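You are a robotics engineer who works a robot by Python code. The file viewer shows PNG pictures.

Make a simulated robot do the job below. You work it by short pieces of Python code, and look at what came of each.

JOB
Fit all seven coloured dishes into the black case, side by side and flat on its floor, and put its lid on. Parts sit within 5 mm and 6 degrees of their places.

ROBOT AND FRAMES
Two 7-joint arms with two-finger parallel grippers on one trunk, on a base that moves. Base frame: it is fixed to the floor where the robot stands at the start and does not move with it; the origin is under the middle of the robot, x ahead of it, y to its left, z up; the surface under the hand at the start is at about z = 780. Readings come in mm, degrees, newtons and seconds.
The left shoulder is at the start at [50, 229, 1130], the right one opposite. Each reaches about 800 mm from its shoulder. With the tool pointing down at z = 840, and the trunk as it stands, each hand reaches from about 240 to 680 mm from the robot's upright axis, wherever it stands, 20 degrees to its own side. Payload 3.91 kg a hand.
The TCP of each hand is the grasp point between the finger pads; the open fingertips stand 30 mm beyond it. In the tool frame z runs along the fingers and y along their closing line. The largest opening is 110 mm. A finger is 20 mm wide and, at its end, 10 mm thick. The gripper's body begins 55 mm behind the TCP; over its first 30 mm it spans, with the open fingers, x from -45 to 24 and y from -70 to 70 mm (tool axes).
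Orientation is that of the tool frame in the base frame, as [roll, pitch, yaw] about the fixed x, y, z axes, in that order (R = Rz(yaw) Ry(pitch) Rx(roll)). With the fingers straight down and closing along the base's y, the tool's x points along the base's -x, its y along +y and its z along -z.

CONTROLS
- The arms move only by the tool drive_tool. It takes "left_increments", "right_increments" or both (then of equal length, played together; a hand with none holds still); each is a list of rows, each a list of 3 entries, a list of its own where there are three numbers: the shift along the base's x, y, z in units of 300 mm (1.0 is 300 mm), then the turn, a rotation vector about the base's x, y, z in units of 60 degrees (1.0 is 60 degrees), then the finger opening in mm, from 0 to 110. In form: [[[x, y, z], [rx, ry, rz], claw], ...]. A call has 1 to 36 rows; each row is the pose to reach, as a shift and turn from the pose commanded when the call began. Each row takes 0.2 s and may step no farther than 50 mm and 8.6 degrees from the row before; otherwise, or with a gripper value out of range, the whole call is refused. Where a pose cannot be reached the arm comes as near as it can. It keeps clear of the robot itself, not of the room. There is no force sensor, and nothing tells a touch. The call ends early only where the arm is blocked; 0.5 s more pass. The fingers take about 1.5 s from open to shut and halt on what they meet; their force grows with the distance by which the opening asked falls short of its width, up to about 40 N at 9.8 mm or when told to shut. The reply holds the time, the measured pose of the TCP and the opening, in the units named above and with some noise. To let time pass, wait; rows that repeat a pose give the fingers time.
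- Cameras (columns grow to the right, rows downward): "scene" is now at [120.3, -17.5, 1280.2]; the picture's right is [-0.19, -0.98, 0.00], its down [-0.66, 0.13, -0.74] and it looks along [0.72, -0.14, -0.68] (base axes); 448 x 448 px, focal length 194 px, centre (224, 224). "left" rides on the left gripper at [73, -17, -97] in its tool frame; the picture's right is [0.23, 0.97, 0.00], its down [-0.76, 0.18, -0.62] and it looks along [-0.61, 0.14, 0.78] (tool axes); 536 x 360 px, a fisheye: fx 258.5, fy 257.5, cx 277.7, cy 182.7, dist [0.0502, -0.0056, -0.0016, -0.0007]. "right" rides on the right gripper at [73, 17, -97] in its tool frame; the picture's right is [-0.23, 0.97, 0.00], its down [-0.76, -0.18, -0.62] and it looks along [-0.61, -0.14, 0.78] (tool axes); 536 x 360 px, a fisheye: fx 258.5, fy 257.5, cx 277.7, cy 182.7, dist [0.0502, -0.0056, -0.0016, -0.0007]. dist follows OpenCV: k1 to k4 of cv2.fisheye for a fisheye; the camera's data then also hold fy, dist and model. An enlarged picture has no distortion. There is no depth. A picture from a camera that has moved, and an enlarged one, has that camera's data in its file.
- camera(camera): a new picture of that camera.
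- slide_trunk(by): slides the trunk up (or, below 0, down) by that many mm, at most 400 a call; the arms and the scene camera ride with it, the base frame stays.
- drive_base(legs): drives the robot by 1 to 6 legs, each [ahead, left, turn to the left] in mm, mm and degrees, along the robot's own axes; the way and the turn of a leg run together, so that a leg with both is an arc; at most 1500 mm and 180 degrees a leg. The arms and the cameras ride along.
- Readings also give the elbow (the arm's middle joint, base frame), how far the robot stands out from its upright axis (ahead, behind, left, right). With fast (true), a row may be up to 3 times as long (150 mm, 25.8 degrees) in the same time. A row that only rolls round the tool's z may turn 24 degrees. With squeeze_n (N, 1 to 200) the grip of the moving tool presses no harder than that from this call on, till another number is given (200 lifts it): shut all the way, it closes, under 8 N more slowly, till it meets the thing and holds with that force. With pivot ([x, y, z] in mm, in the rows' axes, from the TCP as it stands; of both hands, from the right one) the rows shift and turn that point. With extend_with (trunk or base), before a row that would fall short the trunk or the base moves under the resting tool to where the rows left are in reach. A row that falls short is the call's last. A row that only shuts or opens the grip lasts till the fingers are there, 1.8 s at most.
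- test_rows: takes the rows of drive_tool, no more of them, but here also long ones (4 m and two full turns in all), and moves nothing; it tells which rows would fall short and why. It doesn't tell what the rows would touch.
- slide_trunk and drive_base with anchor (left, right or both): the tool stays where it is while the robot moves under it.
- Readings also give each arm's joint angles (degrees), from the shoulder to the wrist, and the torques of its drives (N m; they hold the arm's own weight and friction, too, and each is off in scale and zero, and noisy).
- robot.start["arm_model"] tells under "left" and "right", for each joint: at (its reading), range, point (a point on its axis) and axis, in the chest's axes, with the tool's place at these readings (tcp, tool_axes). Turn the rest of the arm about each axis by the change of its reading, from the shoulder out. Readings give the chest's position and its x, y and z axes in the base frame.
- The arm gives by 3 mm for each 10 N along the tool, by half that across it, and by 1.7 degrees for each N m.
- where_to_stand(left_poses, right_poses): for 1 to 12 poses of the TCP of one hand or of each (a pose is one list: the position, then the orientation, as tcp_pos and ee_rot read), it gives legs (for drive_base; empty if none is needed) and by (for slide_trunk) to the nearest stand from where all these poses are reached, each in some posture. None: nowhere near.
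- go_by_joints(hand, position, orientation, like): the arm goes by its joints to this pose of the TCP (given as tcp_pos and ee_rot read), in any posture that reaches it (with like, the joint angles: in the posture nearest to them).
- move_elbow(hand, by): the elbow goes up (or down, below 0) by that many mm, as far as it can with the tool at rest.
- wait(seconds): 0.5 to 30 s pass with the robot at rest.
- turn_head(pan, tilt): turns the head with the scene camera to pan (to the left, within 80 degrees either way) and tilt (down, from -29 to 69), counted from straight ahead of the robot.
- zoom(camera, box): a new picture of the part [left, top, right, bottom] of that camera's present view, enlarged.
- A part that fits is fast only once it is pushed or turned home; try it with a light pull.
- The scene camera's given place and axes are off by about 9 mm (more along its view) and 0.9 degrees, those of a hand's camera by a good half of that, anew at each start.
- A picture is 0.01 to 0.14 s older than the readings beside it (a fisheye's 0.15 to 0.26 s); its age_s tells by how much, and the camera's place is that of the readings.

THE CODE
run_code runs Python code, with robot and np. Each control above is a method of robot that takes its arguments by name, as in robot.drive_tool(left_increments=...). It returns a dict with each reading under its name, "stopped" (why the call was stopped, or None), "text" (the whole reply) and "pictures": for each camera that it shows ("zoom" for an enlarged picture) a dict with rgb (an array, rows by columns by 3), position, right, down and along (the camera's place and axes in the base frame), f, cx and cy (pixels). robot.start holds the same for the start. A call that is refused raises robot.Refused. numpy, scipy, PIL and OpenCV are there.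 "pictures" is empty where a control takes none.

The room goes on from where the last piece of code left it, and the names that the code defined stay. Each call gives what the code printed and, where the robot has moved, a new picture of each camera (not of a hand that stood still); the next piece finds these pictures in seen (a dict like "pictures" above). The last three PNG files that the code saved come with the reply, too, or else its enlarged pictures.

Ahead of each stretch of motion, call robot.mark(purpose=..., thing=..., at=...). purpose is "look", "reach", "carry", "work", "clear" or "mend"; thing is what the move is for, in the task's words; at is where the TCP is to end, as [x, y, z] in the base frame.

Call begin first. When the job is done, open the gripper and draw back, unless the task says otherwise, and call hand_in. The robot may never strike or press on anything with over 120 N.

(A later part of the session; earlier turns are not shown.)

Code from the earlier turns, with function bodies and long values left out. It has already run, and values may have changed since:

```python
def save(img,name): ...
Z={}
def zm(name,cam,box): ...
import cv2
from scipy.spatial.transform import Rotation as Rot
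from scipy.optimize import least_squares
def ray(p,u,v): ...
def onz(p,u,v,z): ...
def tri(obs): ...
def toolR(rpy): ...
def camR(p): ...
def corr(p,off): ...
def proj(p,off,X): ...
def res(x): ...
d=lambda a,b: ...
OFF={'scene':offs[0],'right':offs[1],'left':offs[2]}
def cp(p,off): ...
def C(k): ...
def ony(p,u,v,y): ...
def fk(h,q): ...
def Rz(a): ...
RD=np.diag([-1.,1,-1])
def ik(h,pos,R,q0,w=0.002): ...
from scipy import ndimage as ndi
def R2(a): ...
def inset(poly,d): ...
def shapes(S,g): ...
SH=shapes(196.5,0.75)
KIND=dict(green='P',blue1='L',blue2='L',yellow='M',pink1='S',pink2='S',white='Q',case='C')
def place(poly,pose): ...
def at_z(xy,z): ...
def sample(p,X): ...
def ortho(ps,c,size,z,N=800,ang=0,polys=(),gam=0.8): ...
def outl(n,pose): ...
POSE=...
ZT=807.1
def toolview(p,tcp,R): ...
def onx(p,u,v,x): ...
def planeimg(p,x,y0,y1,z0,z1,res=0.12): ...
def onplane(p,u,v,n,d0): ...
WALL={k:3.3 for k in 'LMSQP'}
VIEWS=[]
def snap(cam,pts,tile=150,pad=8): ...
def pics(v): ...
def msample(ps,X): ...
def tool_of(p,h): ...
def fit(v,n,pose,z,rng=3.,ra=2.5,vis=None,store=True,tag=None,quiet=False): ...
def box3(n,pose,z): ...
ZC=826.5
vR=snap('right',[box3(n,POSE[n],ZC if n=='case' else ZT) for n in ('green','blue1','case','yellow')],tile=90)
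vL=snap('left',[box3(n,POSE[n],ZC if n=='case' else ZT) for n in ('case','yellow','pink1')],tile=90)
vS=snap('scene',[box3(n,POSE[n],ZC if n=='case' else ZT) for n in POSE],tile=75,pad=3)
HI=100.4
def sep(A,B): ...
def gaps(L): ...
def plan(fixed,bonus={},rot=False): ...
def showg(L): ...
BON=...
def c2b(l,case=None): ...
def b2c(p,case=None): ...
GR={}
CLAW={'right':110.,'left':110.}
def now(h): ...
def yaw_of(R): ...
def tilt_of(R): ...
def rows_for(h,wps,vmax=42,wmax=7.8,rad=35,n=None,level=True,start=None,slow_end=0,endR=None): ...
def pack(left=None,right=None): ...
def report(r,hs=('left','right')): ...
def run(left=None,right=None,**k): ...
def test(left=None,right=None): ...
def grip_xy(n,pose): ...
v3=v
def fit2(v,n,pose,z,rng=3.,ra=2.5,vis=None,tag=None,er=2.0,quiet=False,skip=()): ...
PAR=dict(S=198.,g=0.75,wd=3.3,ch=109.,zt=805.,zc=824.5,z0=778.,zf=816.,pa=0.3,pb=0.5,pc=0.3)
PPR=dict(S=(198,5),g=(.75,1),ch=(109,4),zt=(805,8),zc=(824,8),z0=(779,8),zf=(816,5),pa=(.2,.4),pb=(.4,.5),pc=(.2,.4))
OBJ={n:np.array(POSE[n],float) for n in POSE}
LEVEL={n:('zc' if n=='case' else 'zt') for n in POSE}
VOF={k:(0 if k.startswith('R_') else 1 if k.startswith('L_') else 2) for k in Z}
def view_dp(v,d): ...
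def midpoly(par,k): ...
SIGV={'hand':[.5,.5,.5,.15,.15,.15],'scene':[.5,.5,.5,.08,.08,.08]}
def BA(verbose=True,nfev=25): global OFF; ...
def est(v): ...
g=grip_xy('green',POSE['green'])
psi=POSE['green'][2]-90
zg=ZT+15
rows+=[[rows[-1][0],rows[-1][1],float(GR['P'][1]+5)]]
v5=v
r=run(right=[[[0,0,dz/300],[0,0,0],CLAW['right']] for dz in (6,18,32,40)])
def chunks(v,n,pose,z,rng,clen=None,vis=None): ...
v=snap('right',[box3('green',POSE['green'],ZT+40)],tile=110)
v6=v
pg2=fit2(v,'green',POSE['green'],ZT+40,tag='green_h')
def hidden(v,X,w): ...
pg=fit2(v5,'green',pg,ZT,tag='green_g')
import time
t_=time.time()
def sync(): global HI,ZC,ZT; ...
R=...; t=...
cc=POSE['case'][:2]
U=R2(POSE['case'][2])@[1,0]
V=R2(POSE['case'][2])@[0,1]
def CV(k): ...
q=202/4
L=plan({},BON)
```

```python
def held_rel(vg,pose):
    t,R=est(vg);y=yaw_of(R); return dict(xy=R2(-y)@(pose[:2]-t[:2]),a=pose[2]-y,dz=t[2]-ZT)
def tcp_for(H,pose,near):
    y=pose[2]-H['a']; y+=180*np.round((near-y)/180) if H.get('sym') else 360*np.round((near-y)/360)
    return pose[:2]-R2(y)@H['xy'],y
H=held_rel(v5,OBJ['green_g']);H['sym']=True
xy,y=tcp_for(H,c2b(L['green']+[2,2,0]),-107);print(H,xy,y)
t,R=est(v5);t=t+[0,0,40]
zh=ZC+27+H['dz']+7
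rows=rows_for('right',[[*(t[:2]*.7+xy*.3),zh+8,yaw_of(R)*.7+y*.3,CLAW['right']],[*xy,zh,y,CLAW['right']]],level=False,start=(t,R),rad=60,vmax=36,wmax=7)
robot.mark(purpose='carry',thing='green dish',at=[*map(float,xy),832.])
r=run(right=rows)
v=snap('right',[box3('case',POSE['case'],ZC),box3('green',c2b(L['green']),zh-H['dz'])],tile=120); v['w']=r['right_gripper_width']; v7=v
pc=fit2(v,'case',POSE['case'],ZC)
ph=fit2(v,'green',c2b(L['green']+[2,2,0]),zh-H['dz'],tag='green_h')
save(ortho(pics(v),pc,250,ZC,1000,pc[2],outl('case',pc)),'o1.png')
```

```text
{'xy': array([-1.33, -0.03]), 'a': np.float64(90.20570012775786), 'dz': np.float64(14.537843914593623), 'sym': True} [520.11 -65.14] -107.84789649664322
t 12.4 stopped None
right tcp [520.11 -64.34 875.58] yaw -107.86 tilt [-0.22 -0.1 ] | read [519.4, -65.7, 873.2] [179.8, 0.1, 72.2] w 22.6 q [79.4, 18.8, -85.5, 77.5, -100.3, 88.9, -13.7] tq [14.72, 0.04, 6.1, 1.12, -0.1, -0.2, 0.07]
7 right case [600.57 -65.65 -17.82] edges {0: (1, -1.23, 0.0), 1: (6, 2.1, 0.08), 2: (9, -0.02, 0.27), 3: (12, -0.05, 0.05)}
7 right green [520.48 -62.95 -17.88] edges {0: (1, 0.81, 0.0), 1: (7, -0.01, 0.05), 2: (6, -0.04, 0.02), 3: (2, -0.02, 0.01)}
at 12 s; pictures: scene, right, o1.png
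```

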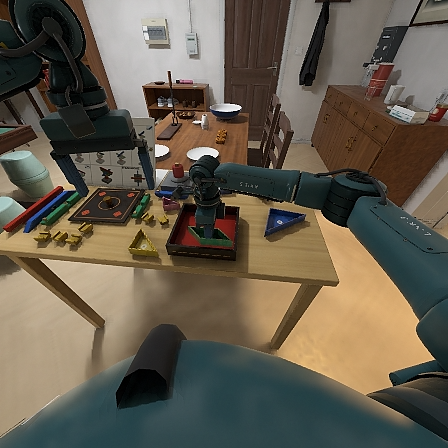

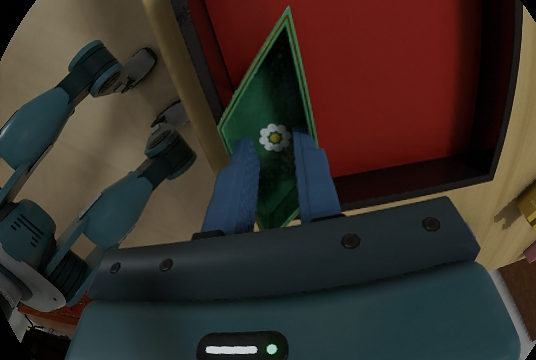

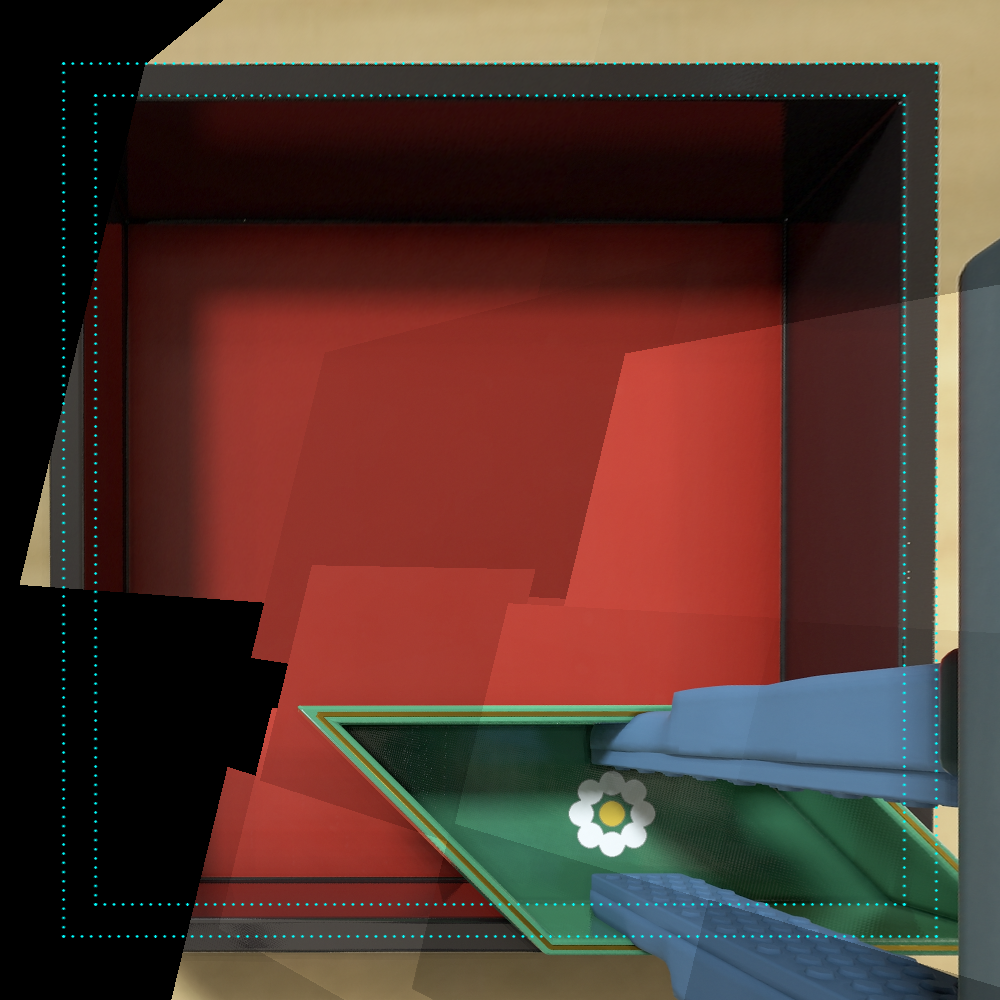

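```python
SIGV['hand']=[1.1,1.1,1.1,.15,.15,.15]
def edge_res(v,d,tg,n,pose,z,mp=None):
    ob=[o for o in v['obs'] if o[0]==tg][0][2]
    if not len(ob): return np.zeros(0),np.zeros(0),np.zeros(0)
    E=np.array([e for e,_ in ob]);Q=np.array([q for _,q in ob])
    o,R=corr(v['full'],OFF[v['cam']]+view_dp(v,d));D=Q@R.T;t=(z-o[2])/D[:,2];X=(o+D*t[:,None])[:,:2]
    pl=place(midpoly(PAR,KIND[n]),pose);T=np.roll(pl,-1,0)-pl;N=np.c_[T[:,1],-T[:,0]]/np.linalg.norm(T,axis=1)[:,None]
    e=((X-pl[E])*N[E]).sum(1); return e,e/((0.1+t*0.0004)*(1.5 if KIND[n]=='C' else 1)),E
def solve_view(v,fixed,free=(),show=True):
    """fixed, free: tags; solves the view's own pose error and the free poses"""
    nm={o[0]:o[1] for o in v['obs']}; free=list(free)
    def f(x):
        r=[x[:6]/SIGV['scene' if v['cam']=='scene' else 'hand']]
        for tg in fixed: r.append(edge_res(v,x[:6],tg,nm[tg],OBJ[tg],PAR[LEVEL[tg]])[1])
        for i,tg in enumerate(free):
            p=x[6+3*i:9+3*i]; r+=[edge_res(v,x[:6],tg,nm[tg],p,PAR[LEVEL[tg]])[1],(p-OBJ[tg])/[10,10,5]]
        return np.concatenate(r)
    s=least_squares(f,np.concatenate([v.get('d',np.zeros(6))]+[OBJ[t] for t in free]),loss='cauchy',f_scale=2.)
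    s=least_squares(f,s.x,loss='soft_l1',f_scale=1.5)
    v['d']=s.x[:6];v['dp']=view_dp(v,v['d'])
    for i,tg in enumerate(free): OBJ[tg]=s.x[6+3*i:9+3*i]
    if show:
        t,R=est(v);print('view',v['id'],'d',v['d'],'tcp',t,'yaw %.2f'%yaw_of(R),'tilt',tilt_of(R)[:2])
        for tg in list(fixed)+free:
            e,_,E=edge_res(v,v['d'],tg,nm[tg],OBJ[tg],PAR[LEVEL[tg]]); print('  ',tg,OBJ[tg],{int(k):(int((E==k).sum()),round(float(np.median(e[E==k])),2)) for k in set(E)})
def score_z(v,n,pose,z,vis=None,rng=3.5,ra=1.2):
    """best plane height and pose by a joint search"""
    ch=chunks(v,n,pose,z,rng+5,vis=vis); o=pics(v)[0]['position']; best=(-1,)
    g=np.arange(-rng,rng+.01,.25);A=np.arange(-ra,ra+.01,.2);TX,TY,TA=np.meshgrid(g,g,A,indexing='ij')
    for dz in np.arange(-4,4.1,.4):
        tot=np.zeros(TX.shape); k=dz/(o[2]-z)
        for c in ch:
            r=c['c']-pose[:2]; lev=np.radians(1)*(-r[1]*c['n'][0]+r[0]*c['n'][1])
            tot+=np.interp(TX*c['n'][0]+TY*c['n'][1]+TA*lev+k*((c['c']-o[:2])@c['n']),c['s'],c['sc'])
        tot-=0.3*(dz**2+TX**2+TY**2)/2.0
        i=np.unravel_index(tot.argmax(),tot.shape)
        if tot[i]>best[0]: best=(tot[i],dz,np.array([TX[i],TY[i],TA[i]]))
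    return best[1],best[2]
def loc(v,n,tg=None,vis=None):
    tg=tg or n; z=PAR[LEVEL[tg]]
    dz,dp_=score_z(v,n,OBJ[tg],z,vis); Rc=camR(v['full'])
    v['d']=v.get('d',np.zeros(6))+np.r_[Rc.T@[-dp_[0],-dp_[1],-dz],0,0,0]; v['dp']=view_dp(v,v['d'])
    fit2(v,n,OBJ[tg],z,rng=0.9,ra=1.2,er=1.2,vis=vis,tag=tg,quiet=True); solve_view(v,[tg])
def held_vis(v,n,pose,ztop):
    """False where the held dish covers the point"""
    o=pics(v)[0]['position']; pl=place(inset(SH[KIND[n]],-1.5),pose)
    def vis(X):
        out=np.ones(len(X),bool)
        for z in np.linspace(ztop,ztop-27,10):
            t=(z-o[2])/(X[:,2]-o[2]);Y=o[:2]+(X[:,:2]-o[:2])*t[:,None];ins=(t<1)
            for i in range(len(pl)):
                T=pl[(i+1)%len(pl)]-pl[i]; ins&=((Y-pl[i])@[T[1],-T[0]])<0
            out&=~ins
        return out
    return vis
hv=held_vis(v7,'green',ph,zh-H['dz']); v7['obs']=[]
loc(v7,'case',vis=hv)
t,R=est(v7)
ph=fit2(v7,'green',c2b(L['green']+[2,2,0]),t[2]-H['dz'],tag='green_h'); v7['obs']=[o for o in v7['obs'] if o[0]!='green_h']
print('held in case frame',b2c(ph),'target',L['green'],'from tool',b2c(np.r_[t[:2]+R2(yaw_of(R))@H['xy'],yaw_of(R)+H['a']]))
save(np.hstack([ortho(pics(v7),POSE['case'],250,ZC,800,POSE['case'][2],outl('case',POSE['case'])),ortho(pics(v7),POSE['case'],250,790.5,800,POSE['case'][2],outl('case',POSE['case'])[1:])]),'o1.png')
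b=zm('R_legs','right',[0,60,200,330])
```

```text
view 7 d [ 0.71 -0.36  2.32 -0.06 -0.11 -0.2 ] tcp [520.12 -65.71 873.54] yaw -107.77 tilt [-0.16  0.1 ]
   case [598.27 -63.55 -17.64] {1: (4, 0.01), 2: (8, 0.02), 3: (12, 0.01)}
7 right green [520.48 -64.35 -17.7 ] edges {0: (1, 0.54, 0.0), 1: (6, -0.03, 0.01), 2: (6, -0.01, 0.02), 3: (2, 0.01, 0.04)}
held in case frame [-73.88 -24.34  -0.06] target [-76.03 -25.87   0.  ] from tool [-73.85 -24.41   0.08]
at 12 s; pictures: o1.png
```

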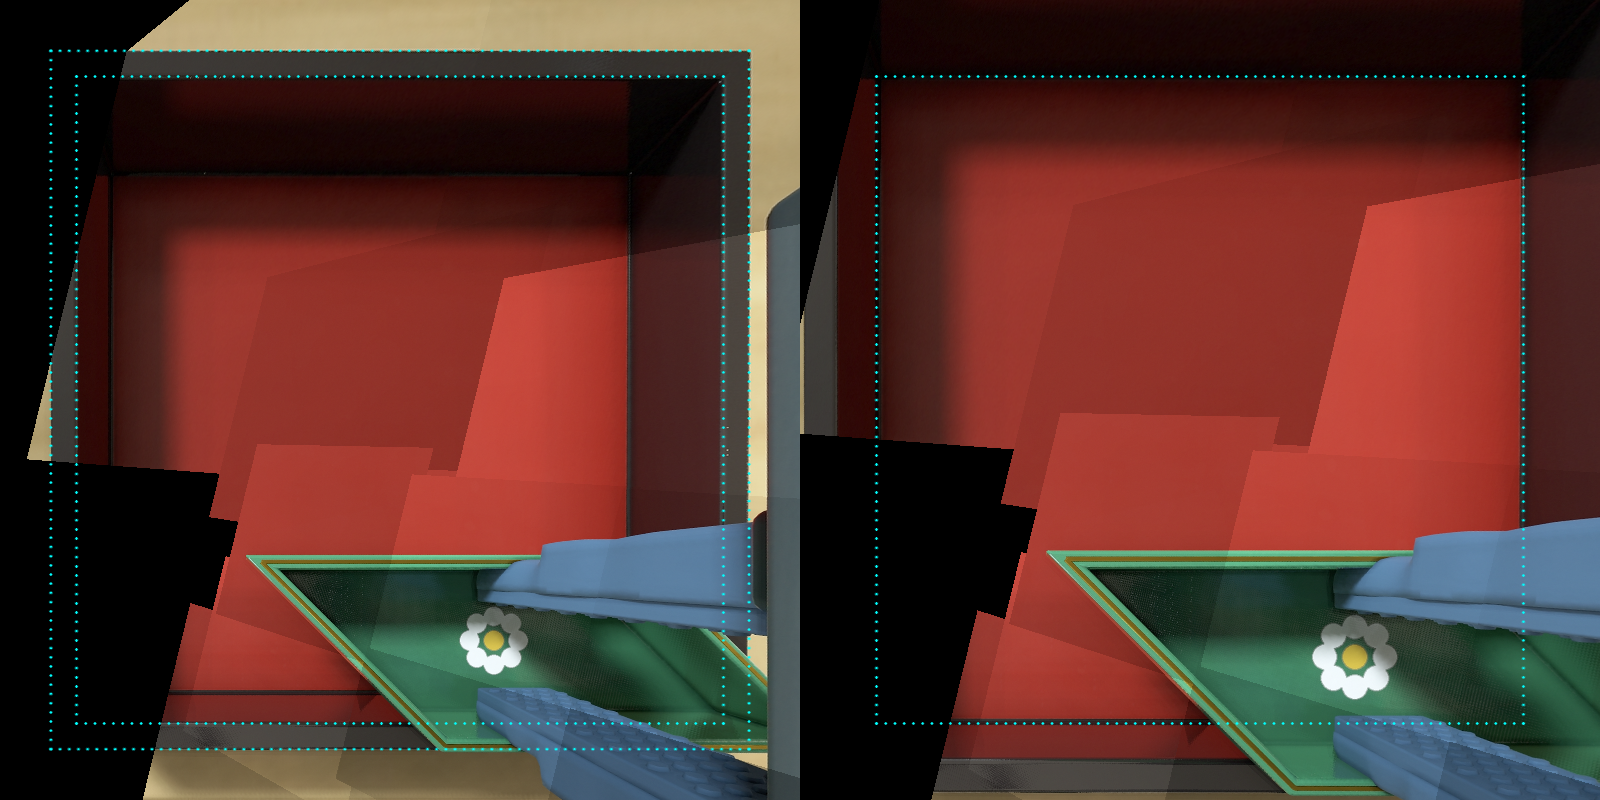

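```python
ZF=790.6; PAR['zf']=ZF+27.0; PPR['zf']=(PAR['zf'],0.7)
def descend_rows(h,v,held,target,dzH,late=True,press=0.3,vmax=12):
    t,R=est(v);y=yaw_of(R); da=target[2]-held[2]; da-=180*np.round(da/180)
    xy=target[:2]+R2(da)@(t[:2]-held[:2]); z=PAR['zf']+dzH-press; w=CLAW[h]
    if late: wps=[[*t[:2],z+14,y+da,w],[*xy,z+2.5,y+da,w],[*xy,z,y+da,w]]
    else: wps=[[*xy,t[2]-4,y+da,w],[*xy,z,y+da,w]]
    return rows_for(h,wps,vmax=vmax,level=False,start=(t,R),rad=3,slow_end=1.5),np.r_[xy,z]
tg=c2b(L['green']+[0.15,0,0])
rows,end=descend_rows('right',v7,ph,tg,H['dz']);print(len(rows),end)
robot.mark(purpose='carry',thing='green dish',at=[*map(float,end)])
r=run(right=rows)
v=snap('right',[box3('case',POSE['case'],ZC),box3('green',tg,PAR['zf'])],tile=120); v['w']=r['right_gripper_width']; v8=v
loc(v,'case')
OBJ['green_in']=fit2(v,'green',tg,PAR['zf'],tag='green_in');LEVEL['green_in']='zf'
solve_view(v,['case'],['green_in']);print('in case',b2c(OBJ['green_in']),L['green'])
save(ortho(pics(v),POSE['case'],250,PAR['zf'],1000,POSE['case'][2],outl('green',OBJ['green_in'])+outl('case',POSE['case'])[1:]),'o1.png')
```

```text
7 [517.76 -66.55 831.84]
t 14.1 stopped None
right tcp [518.57 -65.16 833.92] yaw -107.66 tilt [-0.04 -0.18] | read [516.1, -66.5, 833.8] [179.7, 0.0, 72.3] w 22.6 q [75.8, 18.5, -87.5, 76.1, -102.8, 84.8, -14.4] tq [12.93, 0.23, 5.56, 1.09, -0.04, -0.18, 0.07]
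view 8 d [ 0.65 -0.29  0.13  0.04 -0.08  0.1 ] tcp [519.21 -65.37 833.64] yaw -107.78 tilt [ 0.   -0.21]
   case [598.27 -63.55 -17.64] {1: (5, -0.03), 3: (5, -0.0)}
8 right green [519.52 -64.1  -17.82] edges {0: (1, 1.26, 0.0), 1: (7, 0.03, 0.05), 2: (6, 0.0, 0.05), 3: (2, 0.33, 0.05)}
view 8 d [ 0.14 -0.83  1.04  0.23  0.27  0.29] tcp [518.7  -65.24 832.59] yaw -107.71 tilt [-0.04 -0.64]
   case [598.27 -63.55 -17.64] {1: (5, -0.09), 3: (5, -0.05)}
   green_in [519.27 -64.03 -17.56] {0: (1, 0.34), 1: (7, 0.04), 2: (6, 0.03), 3: (2, 0.07)}
in case [-75.14 -24.4    0.09] [-76.03 -25.87   0.  ]
at 14 s; pictures: scene, right, o1.png
```

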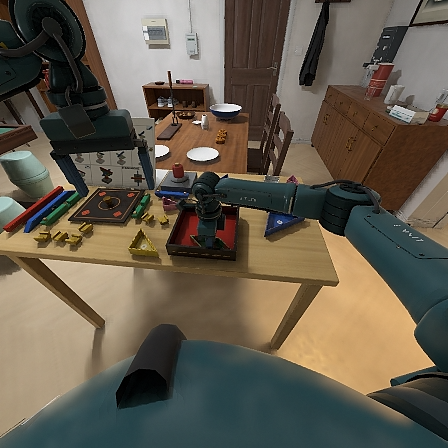

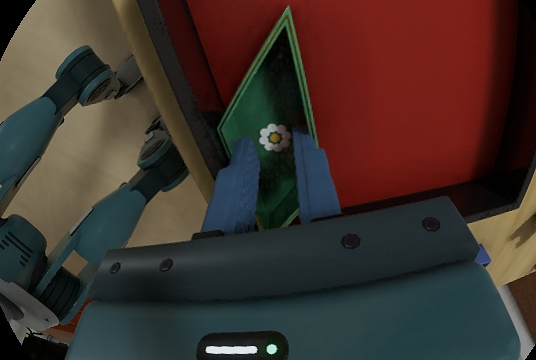

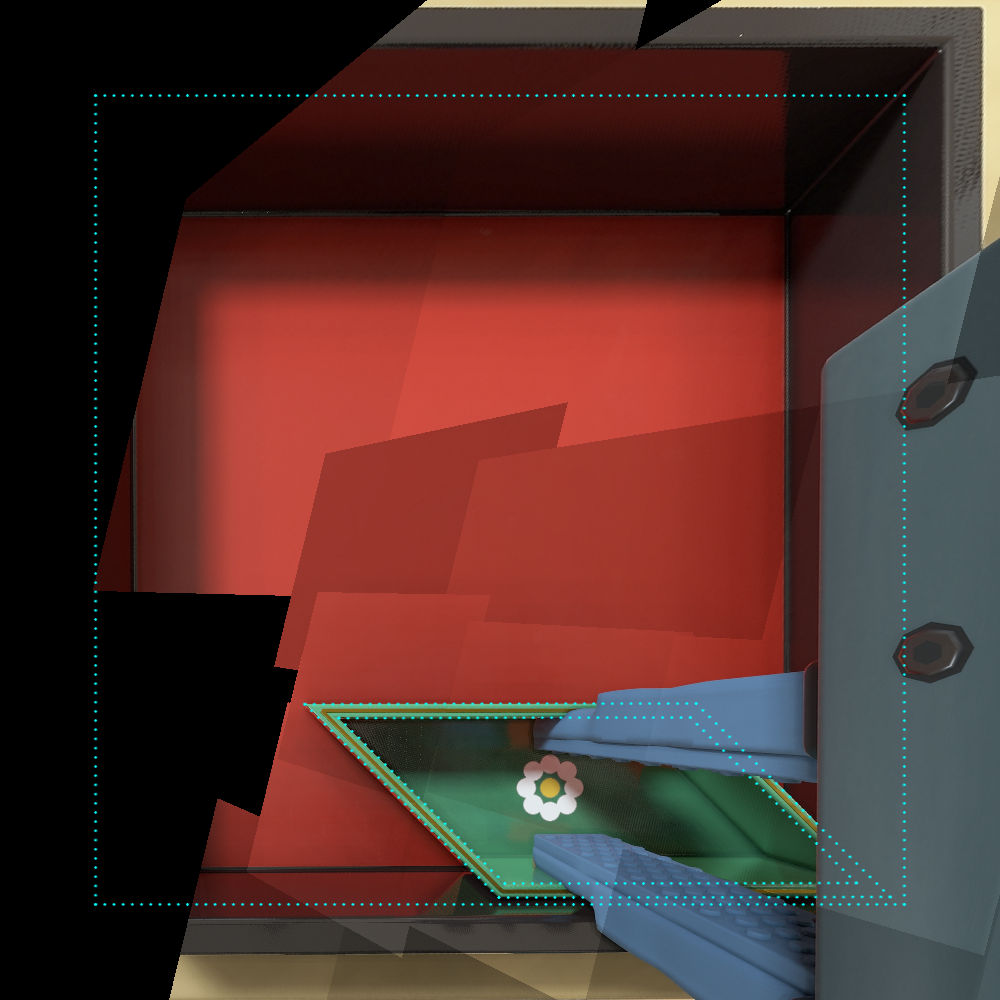

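```python
for c in chunks(v8,'case',POSE['case'],ZC,4):
    j=c['sc'].argmax();print(c['e'],np.round(b2c(np.r_[c['c'],0])[:2]),round(c['s'][j],1),round(c['sc'][j],1),end=' | ')
vs=snap('scene',[box3('case',POSE['case'],ZC)],tile=75,pad=3)
loc(vs,'case')
for z in (817.6,819,820.5): fit2(vs,'green',OBJ['green_in'],z,tag='x')
vs['obs']=[o for o in vs['obs'] if o[0]!='x']
save(np.hstack([ortho(pics(v8),POSE['case'],250,ZC,800,POSE['case'][2],outl('case',POSE['case'])),ortho(pics(vs),POSE['case'],250,819,800,POSE['case'][2],outl('green',OBJ['green_in']))]),'o1.png')
```

```text
1 [-105.   60.] -0.1 5.4 | 1 [-105.   45.] 0.1 5.3 | 1 [-105.   30.] -0.2 5.7 | 1 [-105.   15.] -0.3 6.2 | 1 [-105.    0.] -5.1 4.7 | 3 [105. -90.] 0.1 6.1 | 3 [105. -75.] -0.0 6.2 | 3 [105. -60.] -0.0 6.8 | 3 [105. -15.] -0.0 6.4 | 3 [105.  -0.] -0.1 6.8 | Traceback (most recent call last):
  File "code26", line 44, in loc
    fit2(v,n,OBJ[tg],z,rng=0.9,ra=1.2,er=1.2,vis=vis,tag=tg,quiet=True); solve_view(v,[tg])
                                                                         ~~~~~~~~~~^^^^^^^^
  File "code26", line 24, in solve_view
    t,R=est(v);print('view',v['id'],'d',v['d'],'tcp',t,'yaw %.2f'%yaw_of(R),'tilt',tilt_of(R)[:2])
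        ~~~^^^
  File "code22", line 14, in est
    t,R=tool_of(v['full'],v['cam']);Rc=camR(v['full']);d=v.get('d',np.zeros(6))
        ~~~~~~~^^^^^^^^^^^^^^^^^^^^
  File "code17", line 31, in tool_of
    R=camR(p)@RM[h].T; return np.array(p['position'])-R@MOUNT[h],R
              ~~^^^
KeyError: 'scene'
at 14 s; pictures: 156_zoom.png, 157_zoom.png
```

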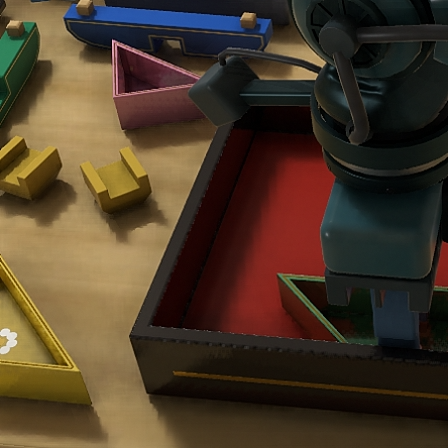

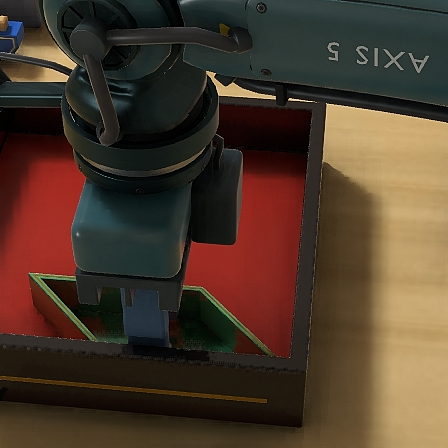

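```python
def est(v):
    if v['cam']=='scene': return corr(v['full'],OFF['scene']+v['dp'])[0],RD
    t,R=tool_of(v['full'],v['cam']);Rc=camR(v['full']);d=v.get('d',np.zeros(6))
    return t+Rc@d[:3],Rot.from_rotvec(Rc@np.radians(d[3:])).as_matrix()@R
PALM={'right':np.array([(85,297),(105,249),(200,238),(270,228),(350,214),(447,194),(482,252),(476,257),(494,268),(530,420),(50,420),(70,310)],np.float32),
      'left':np.array([(30,275),(69,209),(130,223),(200,236),(300,251),(400,260),(463,261),(481,305),(505,420),(-20,420),(8,300)],np.float32)}
def hidden(v,X,w):
    if v['cam']=='scene' or w is None: return np.zeros(len(X),bool)
    t,R=est(v); oc=corr(v['full'],OFF[v['cam']]+v['dp'])[0]; o=R.T@(oc-t); Q=(X-t)@R; D=Q-o
    uv=proj(v['full'],OFF[v['cam']]+v['dp'],X)
    hid=np.array([cv2.pointPolygonTest(PALM[v['cam']],(float(a),float(b)),True)>-1.5 for a,b in uv])
    m=0.3;h=w/2
    bx=[([-10-m,h-m,-60],[10+m,h+10+m,30+m]),([-10-m,-h-10-m,-60],[10+m,-h+m,30+m]),([-10-m,h,-60],[10+m,h+15+m,4]),([-10-m,-h-15-m,-60],[10+m,-h,4]),
        ([-12,h+4,-60],[12,h+17,-37]),([-12,-h-17,-60],[12,-h-4,-37])]
    for lo,hi in bx:
        with np.errstate(divide='ignore',invalid='ignore'):
            t1=(np.array(lo)-o)/D;t2=(np.array(hi)-o)/D
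        a=np.minimum(t1,t2).max(1);b=np.maximum(t1,t2).min(1); hid|=(a<b)&(a<1)&(b>0)
    return hid
vs['obs']=[]
v8['d']=np.zeros(6);v8['dp']=np.zeros(6);v8['obs']=[]
loc(v8,'case'); t,R=est(v8)
ph8=fit2(v8,'green',OBJ['green_in'],t[2]-H['dz'],tag='x');v8['obs']=[o for o in v8['obs'] if o[0]!='x'];print(b2c(ph8),t[2]-H['dz'])
loc(v7,'case',vis=hv)
vs['d']=vS['d'].copy();vs['dp']=vS['dp'].copy()
save(np.hstack([ortho(pics(v8),POSE['case'],250,ZC,800,POSE['case'][2],outl('case',POSE['case'])),ortho(pics(vs),POSE['case'],250,t[2]-H['dz'],800,POSE['case'][2],outl('green',ph8))]),'o1.png')
```

```text
view 8 d [ 0.83  0.66  0.89  0.02 -0.1   0.17] tcp [518.74 -66.51 833.64] yaw -107.85 tilt [-0.04 -0.22]
   case [598.27 -63.55 -17.64] {1: (5, 0.01), 2: (2, -0.04), 3: (5, 0.02)}
8 right green [519.17 -65.23 -17.68] edges {1: (7, 0.01, 0.04), 2: (6, -0.02, 0.01), 3: (1, -0.12, 0.0)}
[-74.87 -25.57  -0.03] 819.0971977196565
view 7 d [ 0.73 -0.37  2.35 -0.06 -0.1  -0.2 ] tcp [520.13 -65.73 873.51] yaw -107.76 tilt [-0.17  0.1 ]
   case [598.27 -63.55 -17.64] {1: (4, 0.01), 2: (8, 0.02), 3: (12, 0.01)}
at 14 s; pictures: o1.png
```

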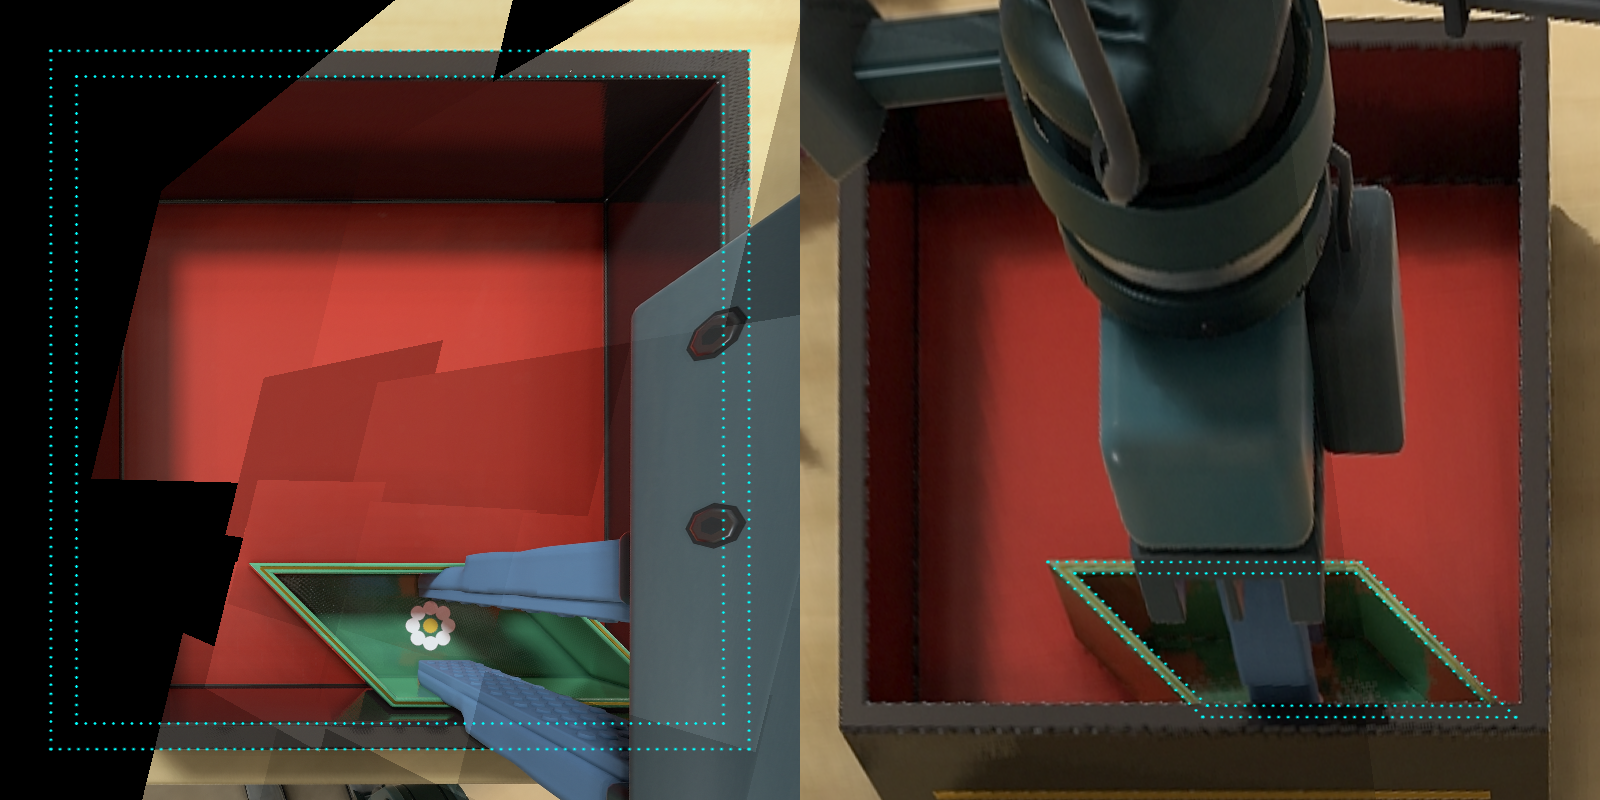

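```python
dxy=R2(POSE['case'][2])@np.array([-0.9,-0.3])
robot.mark(purpose='carry',thing='green dish',at=[517.8,-66.6,832.2])
r=run(right=[[[dxy[0]/300,dxy[1]/300,-1.2/300],[0,0,0],CLAW['right']]])
v=snap('right',[box3('case',POSE['case'],ZC),box3('green',tg,PAR['zf'])],tile=120); v['w']=r['right_gripper_width']; v9=v
loc(v,'case'); t,R=est(v)
ph9=fit2(v,'green',ph8,t[2]-H['dz'],tag='x');v['obs']=[o for o in v['obs'] if o[0]!='x'];print(b2c(ph9),t[2]-H['dz'])
save(ortho(pics(v),POSE['case'],250,ZC,800,POSE['case'][2],outl('case',POSE['case'])),'o1.png')
```

```text
t 14.4 stopped None
right tcp [518.53 -65.2  833.82] yaw -107.72 tilt [ 0.04 -0.21] | read [516.0, -66.6, 833.7] [179.6, -0.1, 72.4] w 22.6 q [75.8, 18.6, -87.4, 76.2, -102.8, 84.8, -14.3] tq [11.48, -0.47, 4.78, 1.47, 0.17, -0.17, 0.08]
view 10 d [ 0.92  0.3   0.68  0.03 -0.06  0.17] tcp [518.99 -66.23 833.47] yaw -107.89 tilt [ 0.04 -0.27]
   case [598.27 -63.55 -17.64] {1: (5, 0.02), 2: (3, -0.14), 3: (5, 0.01)}
10 right green [519.47 -64.93 -17.74] edges {1: (7, -0.01, 0.03), 2: (6, -0.02, 0.01), 3: (1, -0.1, 0.0)}
[-74.67 -25.2   -0.09] 818.9364027896231
at 14 s; pictures: scene, o1.png
```

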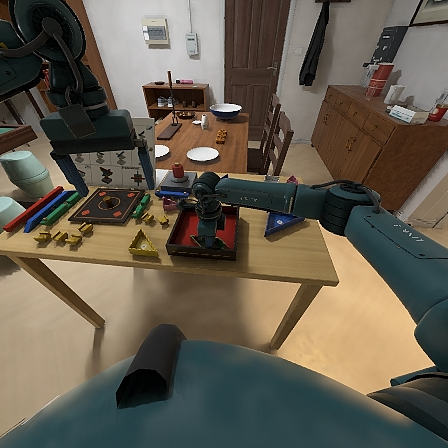

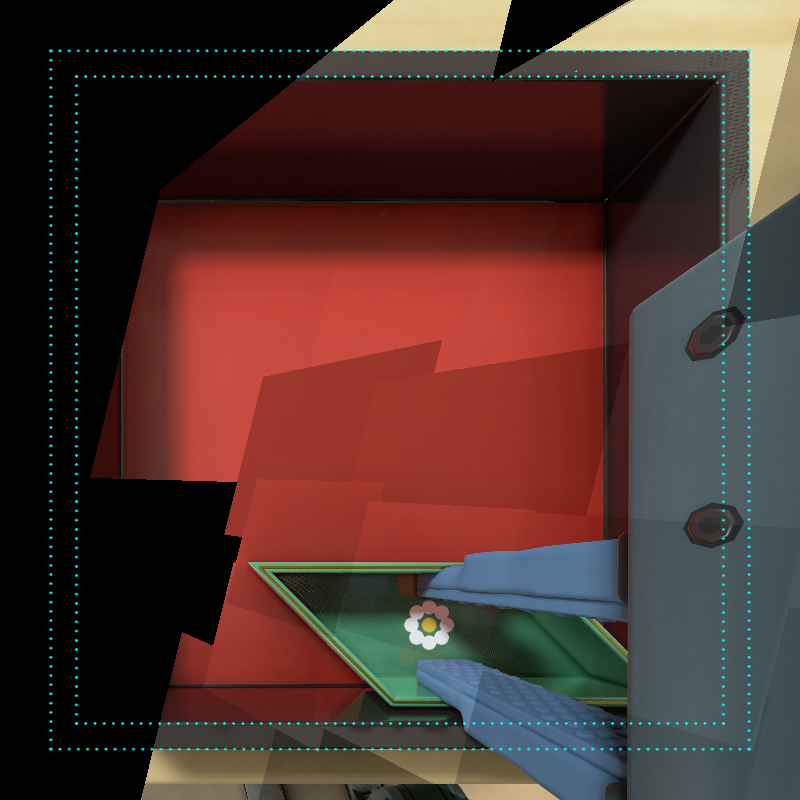

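```python
DZ=17.5
OBJ['green_in']=ph9.copy(); v8['obs']=[o for o in v8['obs'] if o[0]=='case']
t,R=est(v9); y0=yaw_of(R); tc=np.r_[t[:2]+R2(POSE['case'][2])@np.array([-1.9,-0.6]),t[2]-2.8]   # where the hand is commanded
g=grip_xy('blue1',POSE['blue1']); psi=POSE['blue1'][2]-90
robot.mark(purpose='clear',thing='green dish',at=[*map(float,tc[:2]),875.])
u1=R2(POSE['case'][2])@np.array([0.8,0.2])
rel=[[[u1[0]/300,u1[1]/300,1.5/300],[0,0,0],16.],[[u1[0]/300,u1[1]/300,3/300],[0,0,0],12.],[[u1[0]/300,u1[1]/300,10/300],[0,0,0],12.],[[u1[0]/300,u1[1]/300,28/300],[0,0,0],12.],[[u1[0]/300,u1[1]/300,45/300],[0,0,0],12.]]
r=robot.drive_tool(right_increments=rel); CLAW['right']=12.
t1=tc+np.r_[u1,45]
rows=rows_for('right',[[*(t1[:2]*.75+g*.25),886,y0*.75+psi*.25,20],[*g,880,psi,45],[*g,ZT+DZ,psi,45]],level=False,start=(t1,R),rad=[40,32],vmax=38,slow_end=2)
wg=float(GR['L'][1]+1+5)
rows+=[[list(np.array(rows[-1][0])+[0,0,e/300]),rows[-1][1],wg] for e in (-0.05,-0.1,-0.15)]
robot.mark(purpose='reach',thing='blue dish',at=[*map(float,g),ZT+DZ])
r=run(right=rows)
v=snap('right',[box3('blue1',POSE['blue1'],ZT)],tile=120); v['w']=r['right_gripper_width']; vb=v
OBJ['blue1_g']=POSE['blue1'].copy();LEVEL['blue1_g']='zt'
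loc(v,'blue1','blue1_g'); v['d']=np.zeros(6);solve_view(v,[],['blue1_g'])
vs=snap('scene',[box3('case',POSE['case'],ZC)],tile=75,pad=3); loc(vs,'case')
pgs=fit2(vs,'green',OBJ['green_in'],818.3,tag='green_in',skip=(1,));print(b2c(pgs))
save(np.hstack([ortho(pics(v),OBJ['blue1_g'],220,ZT,800,OBJ['blue1_g'][2],outl('blue1',OBJ['blue1_g'])),ortho(pics(vs),POSE['case'],250,818.3,800,POSE['case'][2],outl('green',pgs))]),'o1.png')
```

```text
t 23.9 stopped None
right tcp [ 610.83 -339.13  827.31] yaw -73.05 tilt [-0.02  0.29] | read [610.9, -339.2, 827.0] [-179.7, -0.1, 107.0] w 61.7 q [76.8, 31.9, -84.5, 42.8, -96.5, 81.0, -96.0] tq [15.13, 1.98, 3.99, 0.78, -0.02, 0.03, 0.14]
view 11 d [ 0.51 -0.73  0.86  0.09  0.14 -0.32] tcp [ 611.33 -339.06  826.18] yaw -72.72 tilt [0.06 0.39]
   blue1_g [ 600.44 -342.58   16.81] {0: (15, 0.0), 1: (11, 0.01), 2: (5, 0.01)}
view 11 d [ 0.01 -0.69  0.91  0.04  0.01  0.01] tcp [ 610.83 -339.16  826.17] yaw -73.05 tilt [0.02 0.28]
   blue1_g [ 600.   -342.65   16.42] {0: (15, 0.01), 1: (11, 0.01), 2: (5, 0.01)}
view 12 d [ 0.07  0.18 -0.35 -0.    0.01 -0.04] tcp [ 110.68  -21.75 1283.98] yaw 0.00 tilt [0. 0.]
   case [598.27 -63.55 -17.64] {0: (13, -0.02), 1: (10, -0.22), 2: (13, -0.04), 3: (13, -0.07)}
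12 scene green [520.37 -64.73 -17.62] edges {0: (3, -0.02, 0.06), 2: (3, -0.07, 0.07), 3: (5, -0.04, 0.06)}
[-73.88 -24.73   0.03]
at 24 s; pictures: scene, right, o1.png
```

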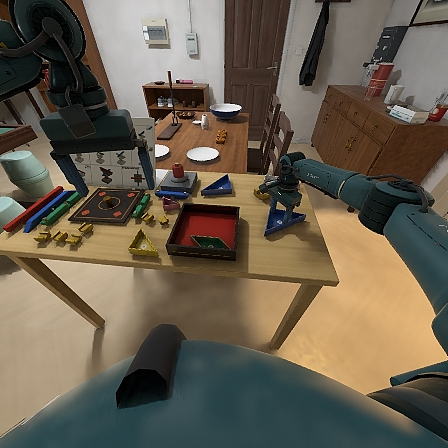

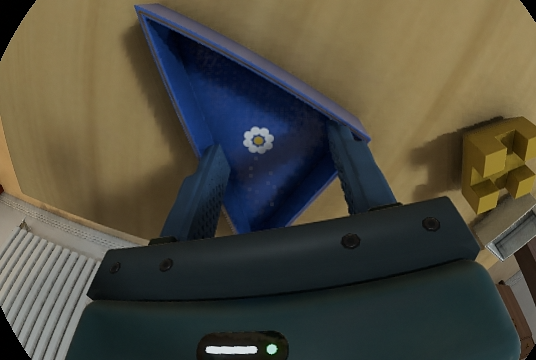

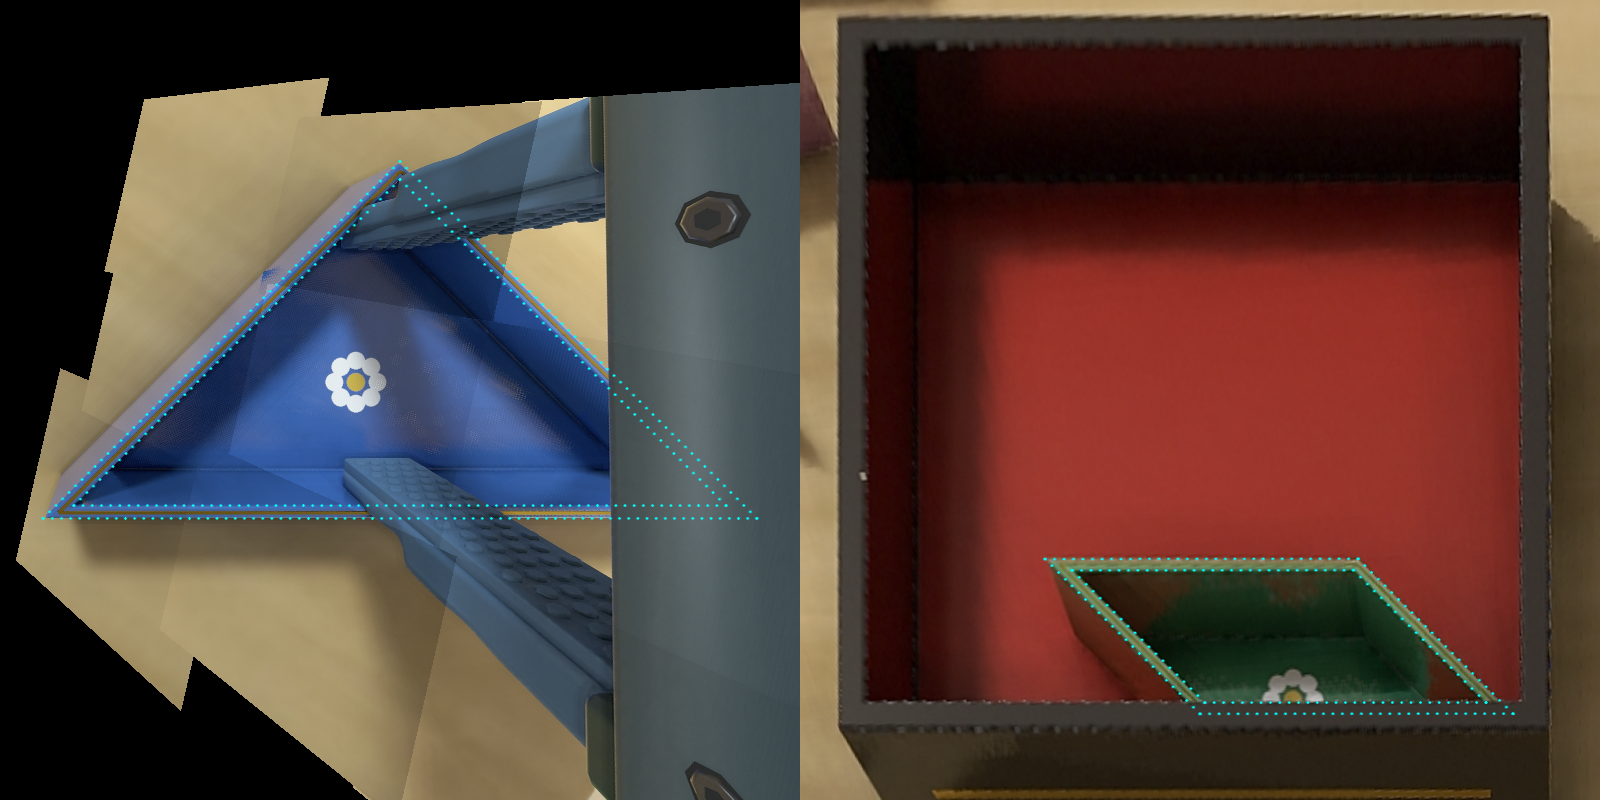

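```python
H=held_rel(vb,OBJ['blue1_g'])
hov=L['blue1']+[1,2.5,0]
xy,y=tcp_for(H,c2b(hov),-17)
t,R=est(vb); y0=yaw_of(R)
zh=ZC+27+H['dz']+7; CLAW['right']=69.
rows=rows_for('right',[[*t[:2],zh+6,y0,69],[*xy,zh+2,y,69],[*xy,zh,y,69]],level=False,start=(t,R),rad=[30,2],vmax=32,wmax=7)
robot.mark(purpose='carry',thing='blue dish',at=[*map(float,xy),837.])
r=run(right=rows)
def hover_look(h,n,hov,H,zh,r,placed):
    v=snap(h,[box3('case',POSE['case'],ZC),box3(n,c2b(hov),zh-H['dz'])],tile=120); v['w']=r[h+'_gripper_width']
    hv=held_vis(v,n,c2b(hov),zh-H['dz']); loc(v,'case',vis=hv); t,R=est(v)
    ph=fit2(v,n,np.r_[t[:2]+R2(yaw_of(R))@H['xy'],c2b(hov)[2]],t[2]-H['dz'],tag='x'); v['obs']=[o for o in v['obs'] if o[0]!='x']
    hv=held_vis(v,n,ph,t[2]-H['dz']); v['hv']=hv
    pt=np.r_[t[:2]+R2(yaw_of(R))@H['xy'],yaw_of(R)+H['a']]
    print('held in case frame',b2c(ph),'from tool',b2c(pt),'aim',hov)
    for m in placed:
        print('   seen',m,b2c(fit2(v,m,OBJ[m+'_in'],PAR['zf'],rng=2,ra=1.5,er=1.2,vis=hv,tag=m+'_in')),'known',b2c(OBJ[m+'_in']))
    ol=sum([outl(m,OBJ[m+'_in']) for m in placed],[])
    save(np.hstack([ortho(pics(v),POSE['case'],250,ZC,800,POSE['case'][2],outl('case',POSE['case'])),ortho(pics(v),POSE['case'],250,PAR['zf'],800,POSE['case'][2],ol)]),'o1.png')
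    return v,ph
OBJ['green_in']=pgs.copy();PAR['zf']=818.3;PPR['zf']=(818.3,2)
vh,ph=hover_look('right','blue1',hov,H,zh,r,['green'])
```

```text
t 26.7 stopped None
right tcp [ 583.36 -114.37  878.77] yaw -16.92 tilt [-0.03  0.14] | read [583.6, -116.1, 879.3] [179.9, -0.1, 163.1] w 62.6 q [82.0, 17.5, -86.5, 60.1, -97.1, 87.0, -120.5] tq [15.72, -0.09, 5.69, 0.57, 0.02, -0.09, 0.11]
view 13 d [-0.  0. -0.  0.  0.  0.] tcp [ 583.35 -114.38  878.67] yaw -16.93 tilt [-0.03  0.14]
   case [598.27 -63.55 -17.64] {0: (7, -0.02)}
13 right blue1 [ 580.31 -124.93   72.6 ] edges {0: (11, -0.04, 0.15), 1: (10, -0.17, 0.19), 2: (5, -0.58, 0.03)}
held in case frame [  1.49 -63.94  90.24] from tool [  1.51 -64.35  90.18] aim [  2.24 -65.17  90.  ]
13 right green [517.57 -64.03 -17.46] edges {0: (6, 0.04, 0.09), 1: (10, -0.0, 0.07), 2: (1, 0.11, 0.0), 3: (1, 0.35, 0.0)}
   seen green [-76.76 -24.92   0.19] known [-73.88 -24.73   0.03]
at 27 s; pictures: scene, right, o1.png
```

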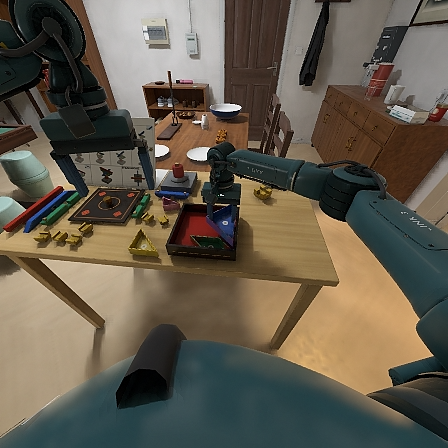

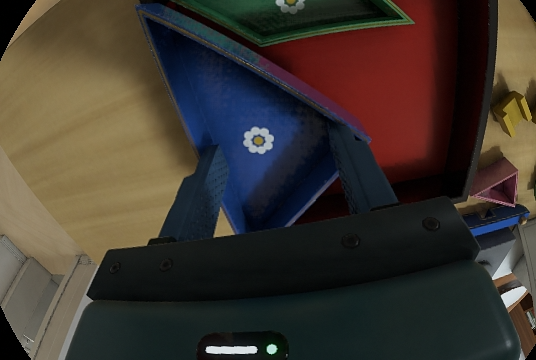

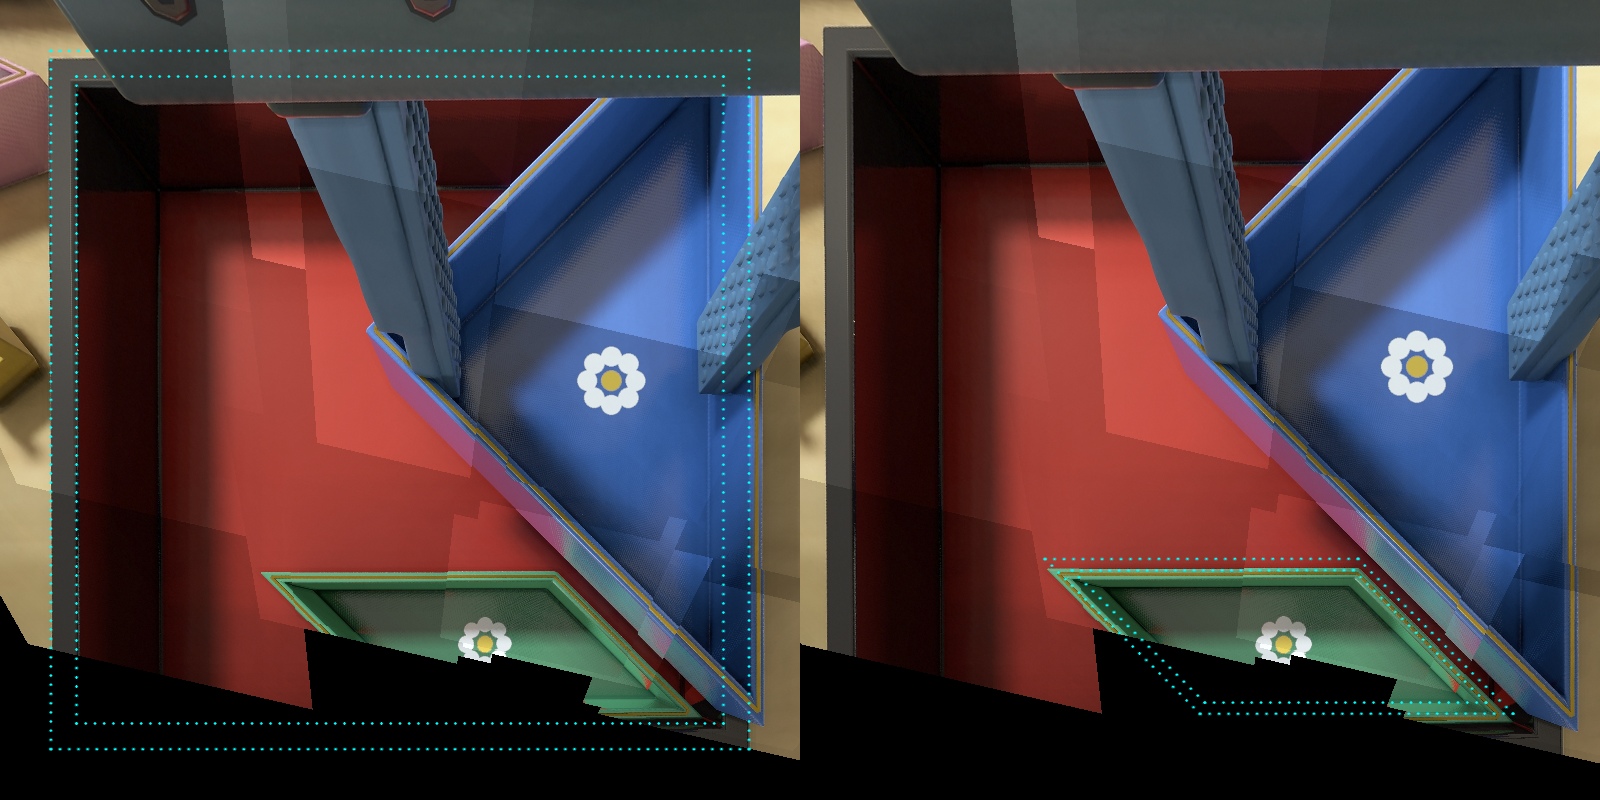

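```python
for t_ in vh['tiles']: print(t_['position'],np.round(t_['along'],4).tolist(),t_['f'],t_['age_s'])
v2=snap('right',[box3('case',POSE['case'],ZC),box3('blue1',c2b(hov),zh-H['dz'])],tile=120); v2['w']=62.6
print(v2['full']['position'],set(tuple(t_['position']) for t_ in v2['tiles']))
t,R=est(v2)
ph=fit2(v2,'blue1',ph,t[2]-H['dz'],tag='x');v2['obs']=[]
save(np.hstack([ortho(pics(v2),POSE['case'],250,ZC,800,POSE['case'][2],outl('case',POSE['case'])),ortho(pics(v2),ph,220,t[2]-H['dz'],800,ph[2],outl('blue1',ph))]),'o1.png')
save(np.hstack([vb['full']['rgb'],v2['full']['rgb']]),'o2.png')
```

```text
[518.2 -76.3 975.4] [0.5385, -0.3121, -0.7827] 573.8 0.241
[518.2 -76.3 975.4] [0.5385, -0.3121, -0.7827] 740.3 0.228
[518.2 -76.3 975.4] [0.5385, -0.3121, -0.7827] 789.3 0.214
[518.2 -76.3 975.4] [0.5384, -0.3122, -0.7828] 846.5 0.211
[518.8 -76.8 975.8] [0.5377, -0.3119, -0.7833] 884.3 0.216
[518.1 -76.2 975.5] [0.5385, -0.312, -0.7828] 959.1 0.228
[518.2 -76.4 975.4] [0.5383, -0.3123, -0.7828] 982.1 0.223
[518.2 -76.3 975.4] [0.5384, -0.3122, -0.7828] 1042.0 0.237
[518.8 -76.8 975.8] [0.5376, -0.3119, -0.7834] 1047.9 0.212
[518.2 -76.4 975.4] [0.5383, -0.3122, -0.7828] 1048.9 0.234
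[518.2 -76.3 975.4] [0.5384, -0.3122, -0.7828] 1054.9 0.217
[518.8 -76.8 975.7] [0.5375, -0.3119, -0.7834] 1093.4 0.209
[518.8 -76.8 975.5] [0.5375, -0.3118, -0.7835] 1095.5 0.239
[518.1 -76.2 975.4] [0.5385, -0.312, -0.7827] 1138.2 0.225
[518.2 -76.3 975.4] [0.5385, -0.312, -0.7827] 1178.1 0.211
[518.2 -76.4 975.4] [0.5382, -0.3123, -0.7828] 1230.3 0.24
[518.2 -76.4 975.4] [0.5382, -0.3123, -0.7828] 1239.9 0.22
[518.9 -76.9 975.4] [0.5374, -0.3118, -0.7835] 1256.8 0.235
[518.2 -76.4 975.4] [0.5383, -0.3123, -0.7828] 1294.9 0.237
[518.2 -76.4 975.4] [0.5383, -0.3122, -0.7828] 1296.4 0.24
[518.1 -76.1 975.5] [0.5385, -0.3119, -0.7828] 1301.0 0.232
[518.2 -76.4 975.5] {(np.float64(518.2), np.float64(-76.4), np.float64(975.5))}
14 right blue1 [ 579.81 -124.93   72.24] edges {0: (14, -0.05, 0.03), 1: (11, -0.02, 0.02), 2: (5, -0.01, 0.03)}
at 30 s; pictures: o1.png, o2.png
```

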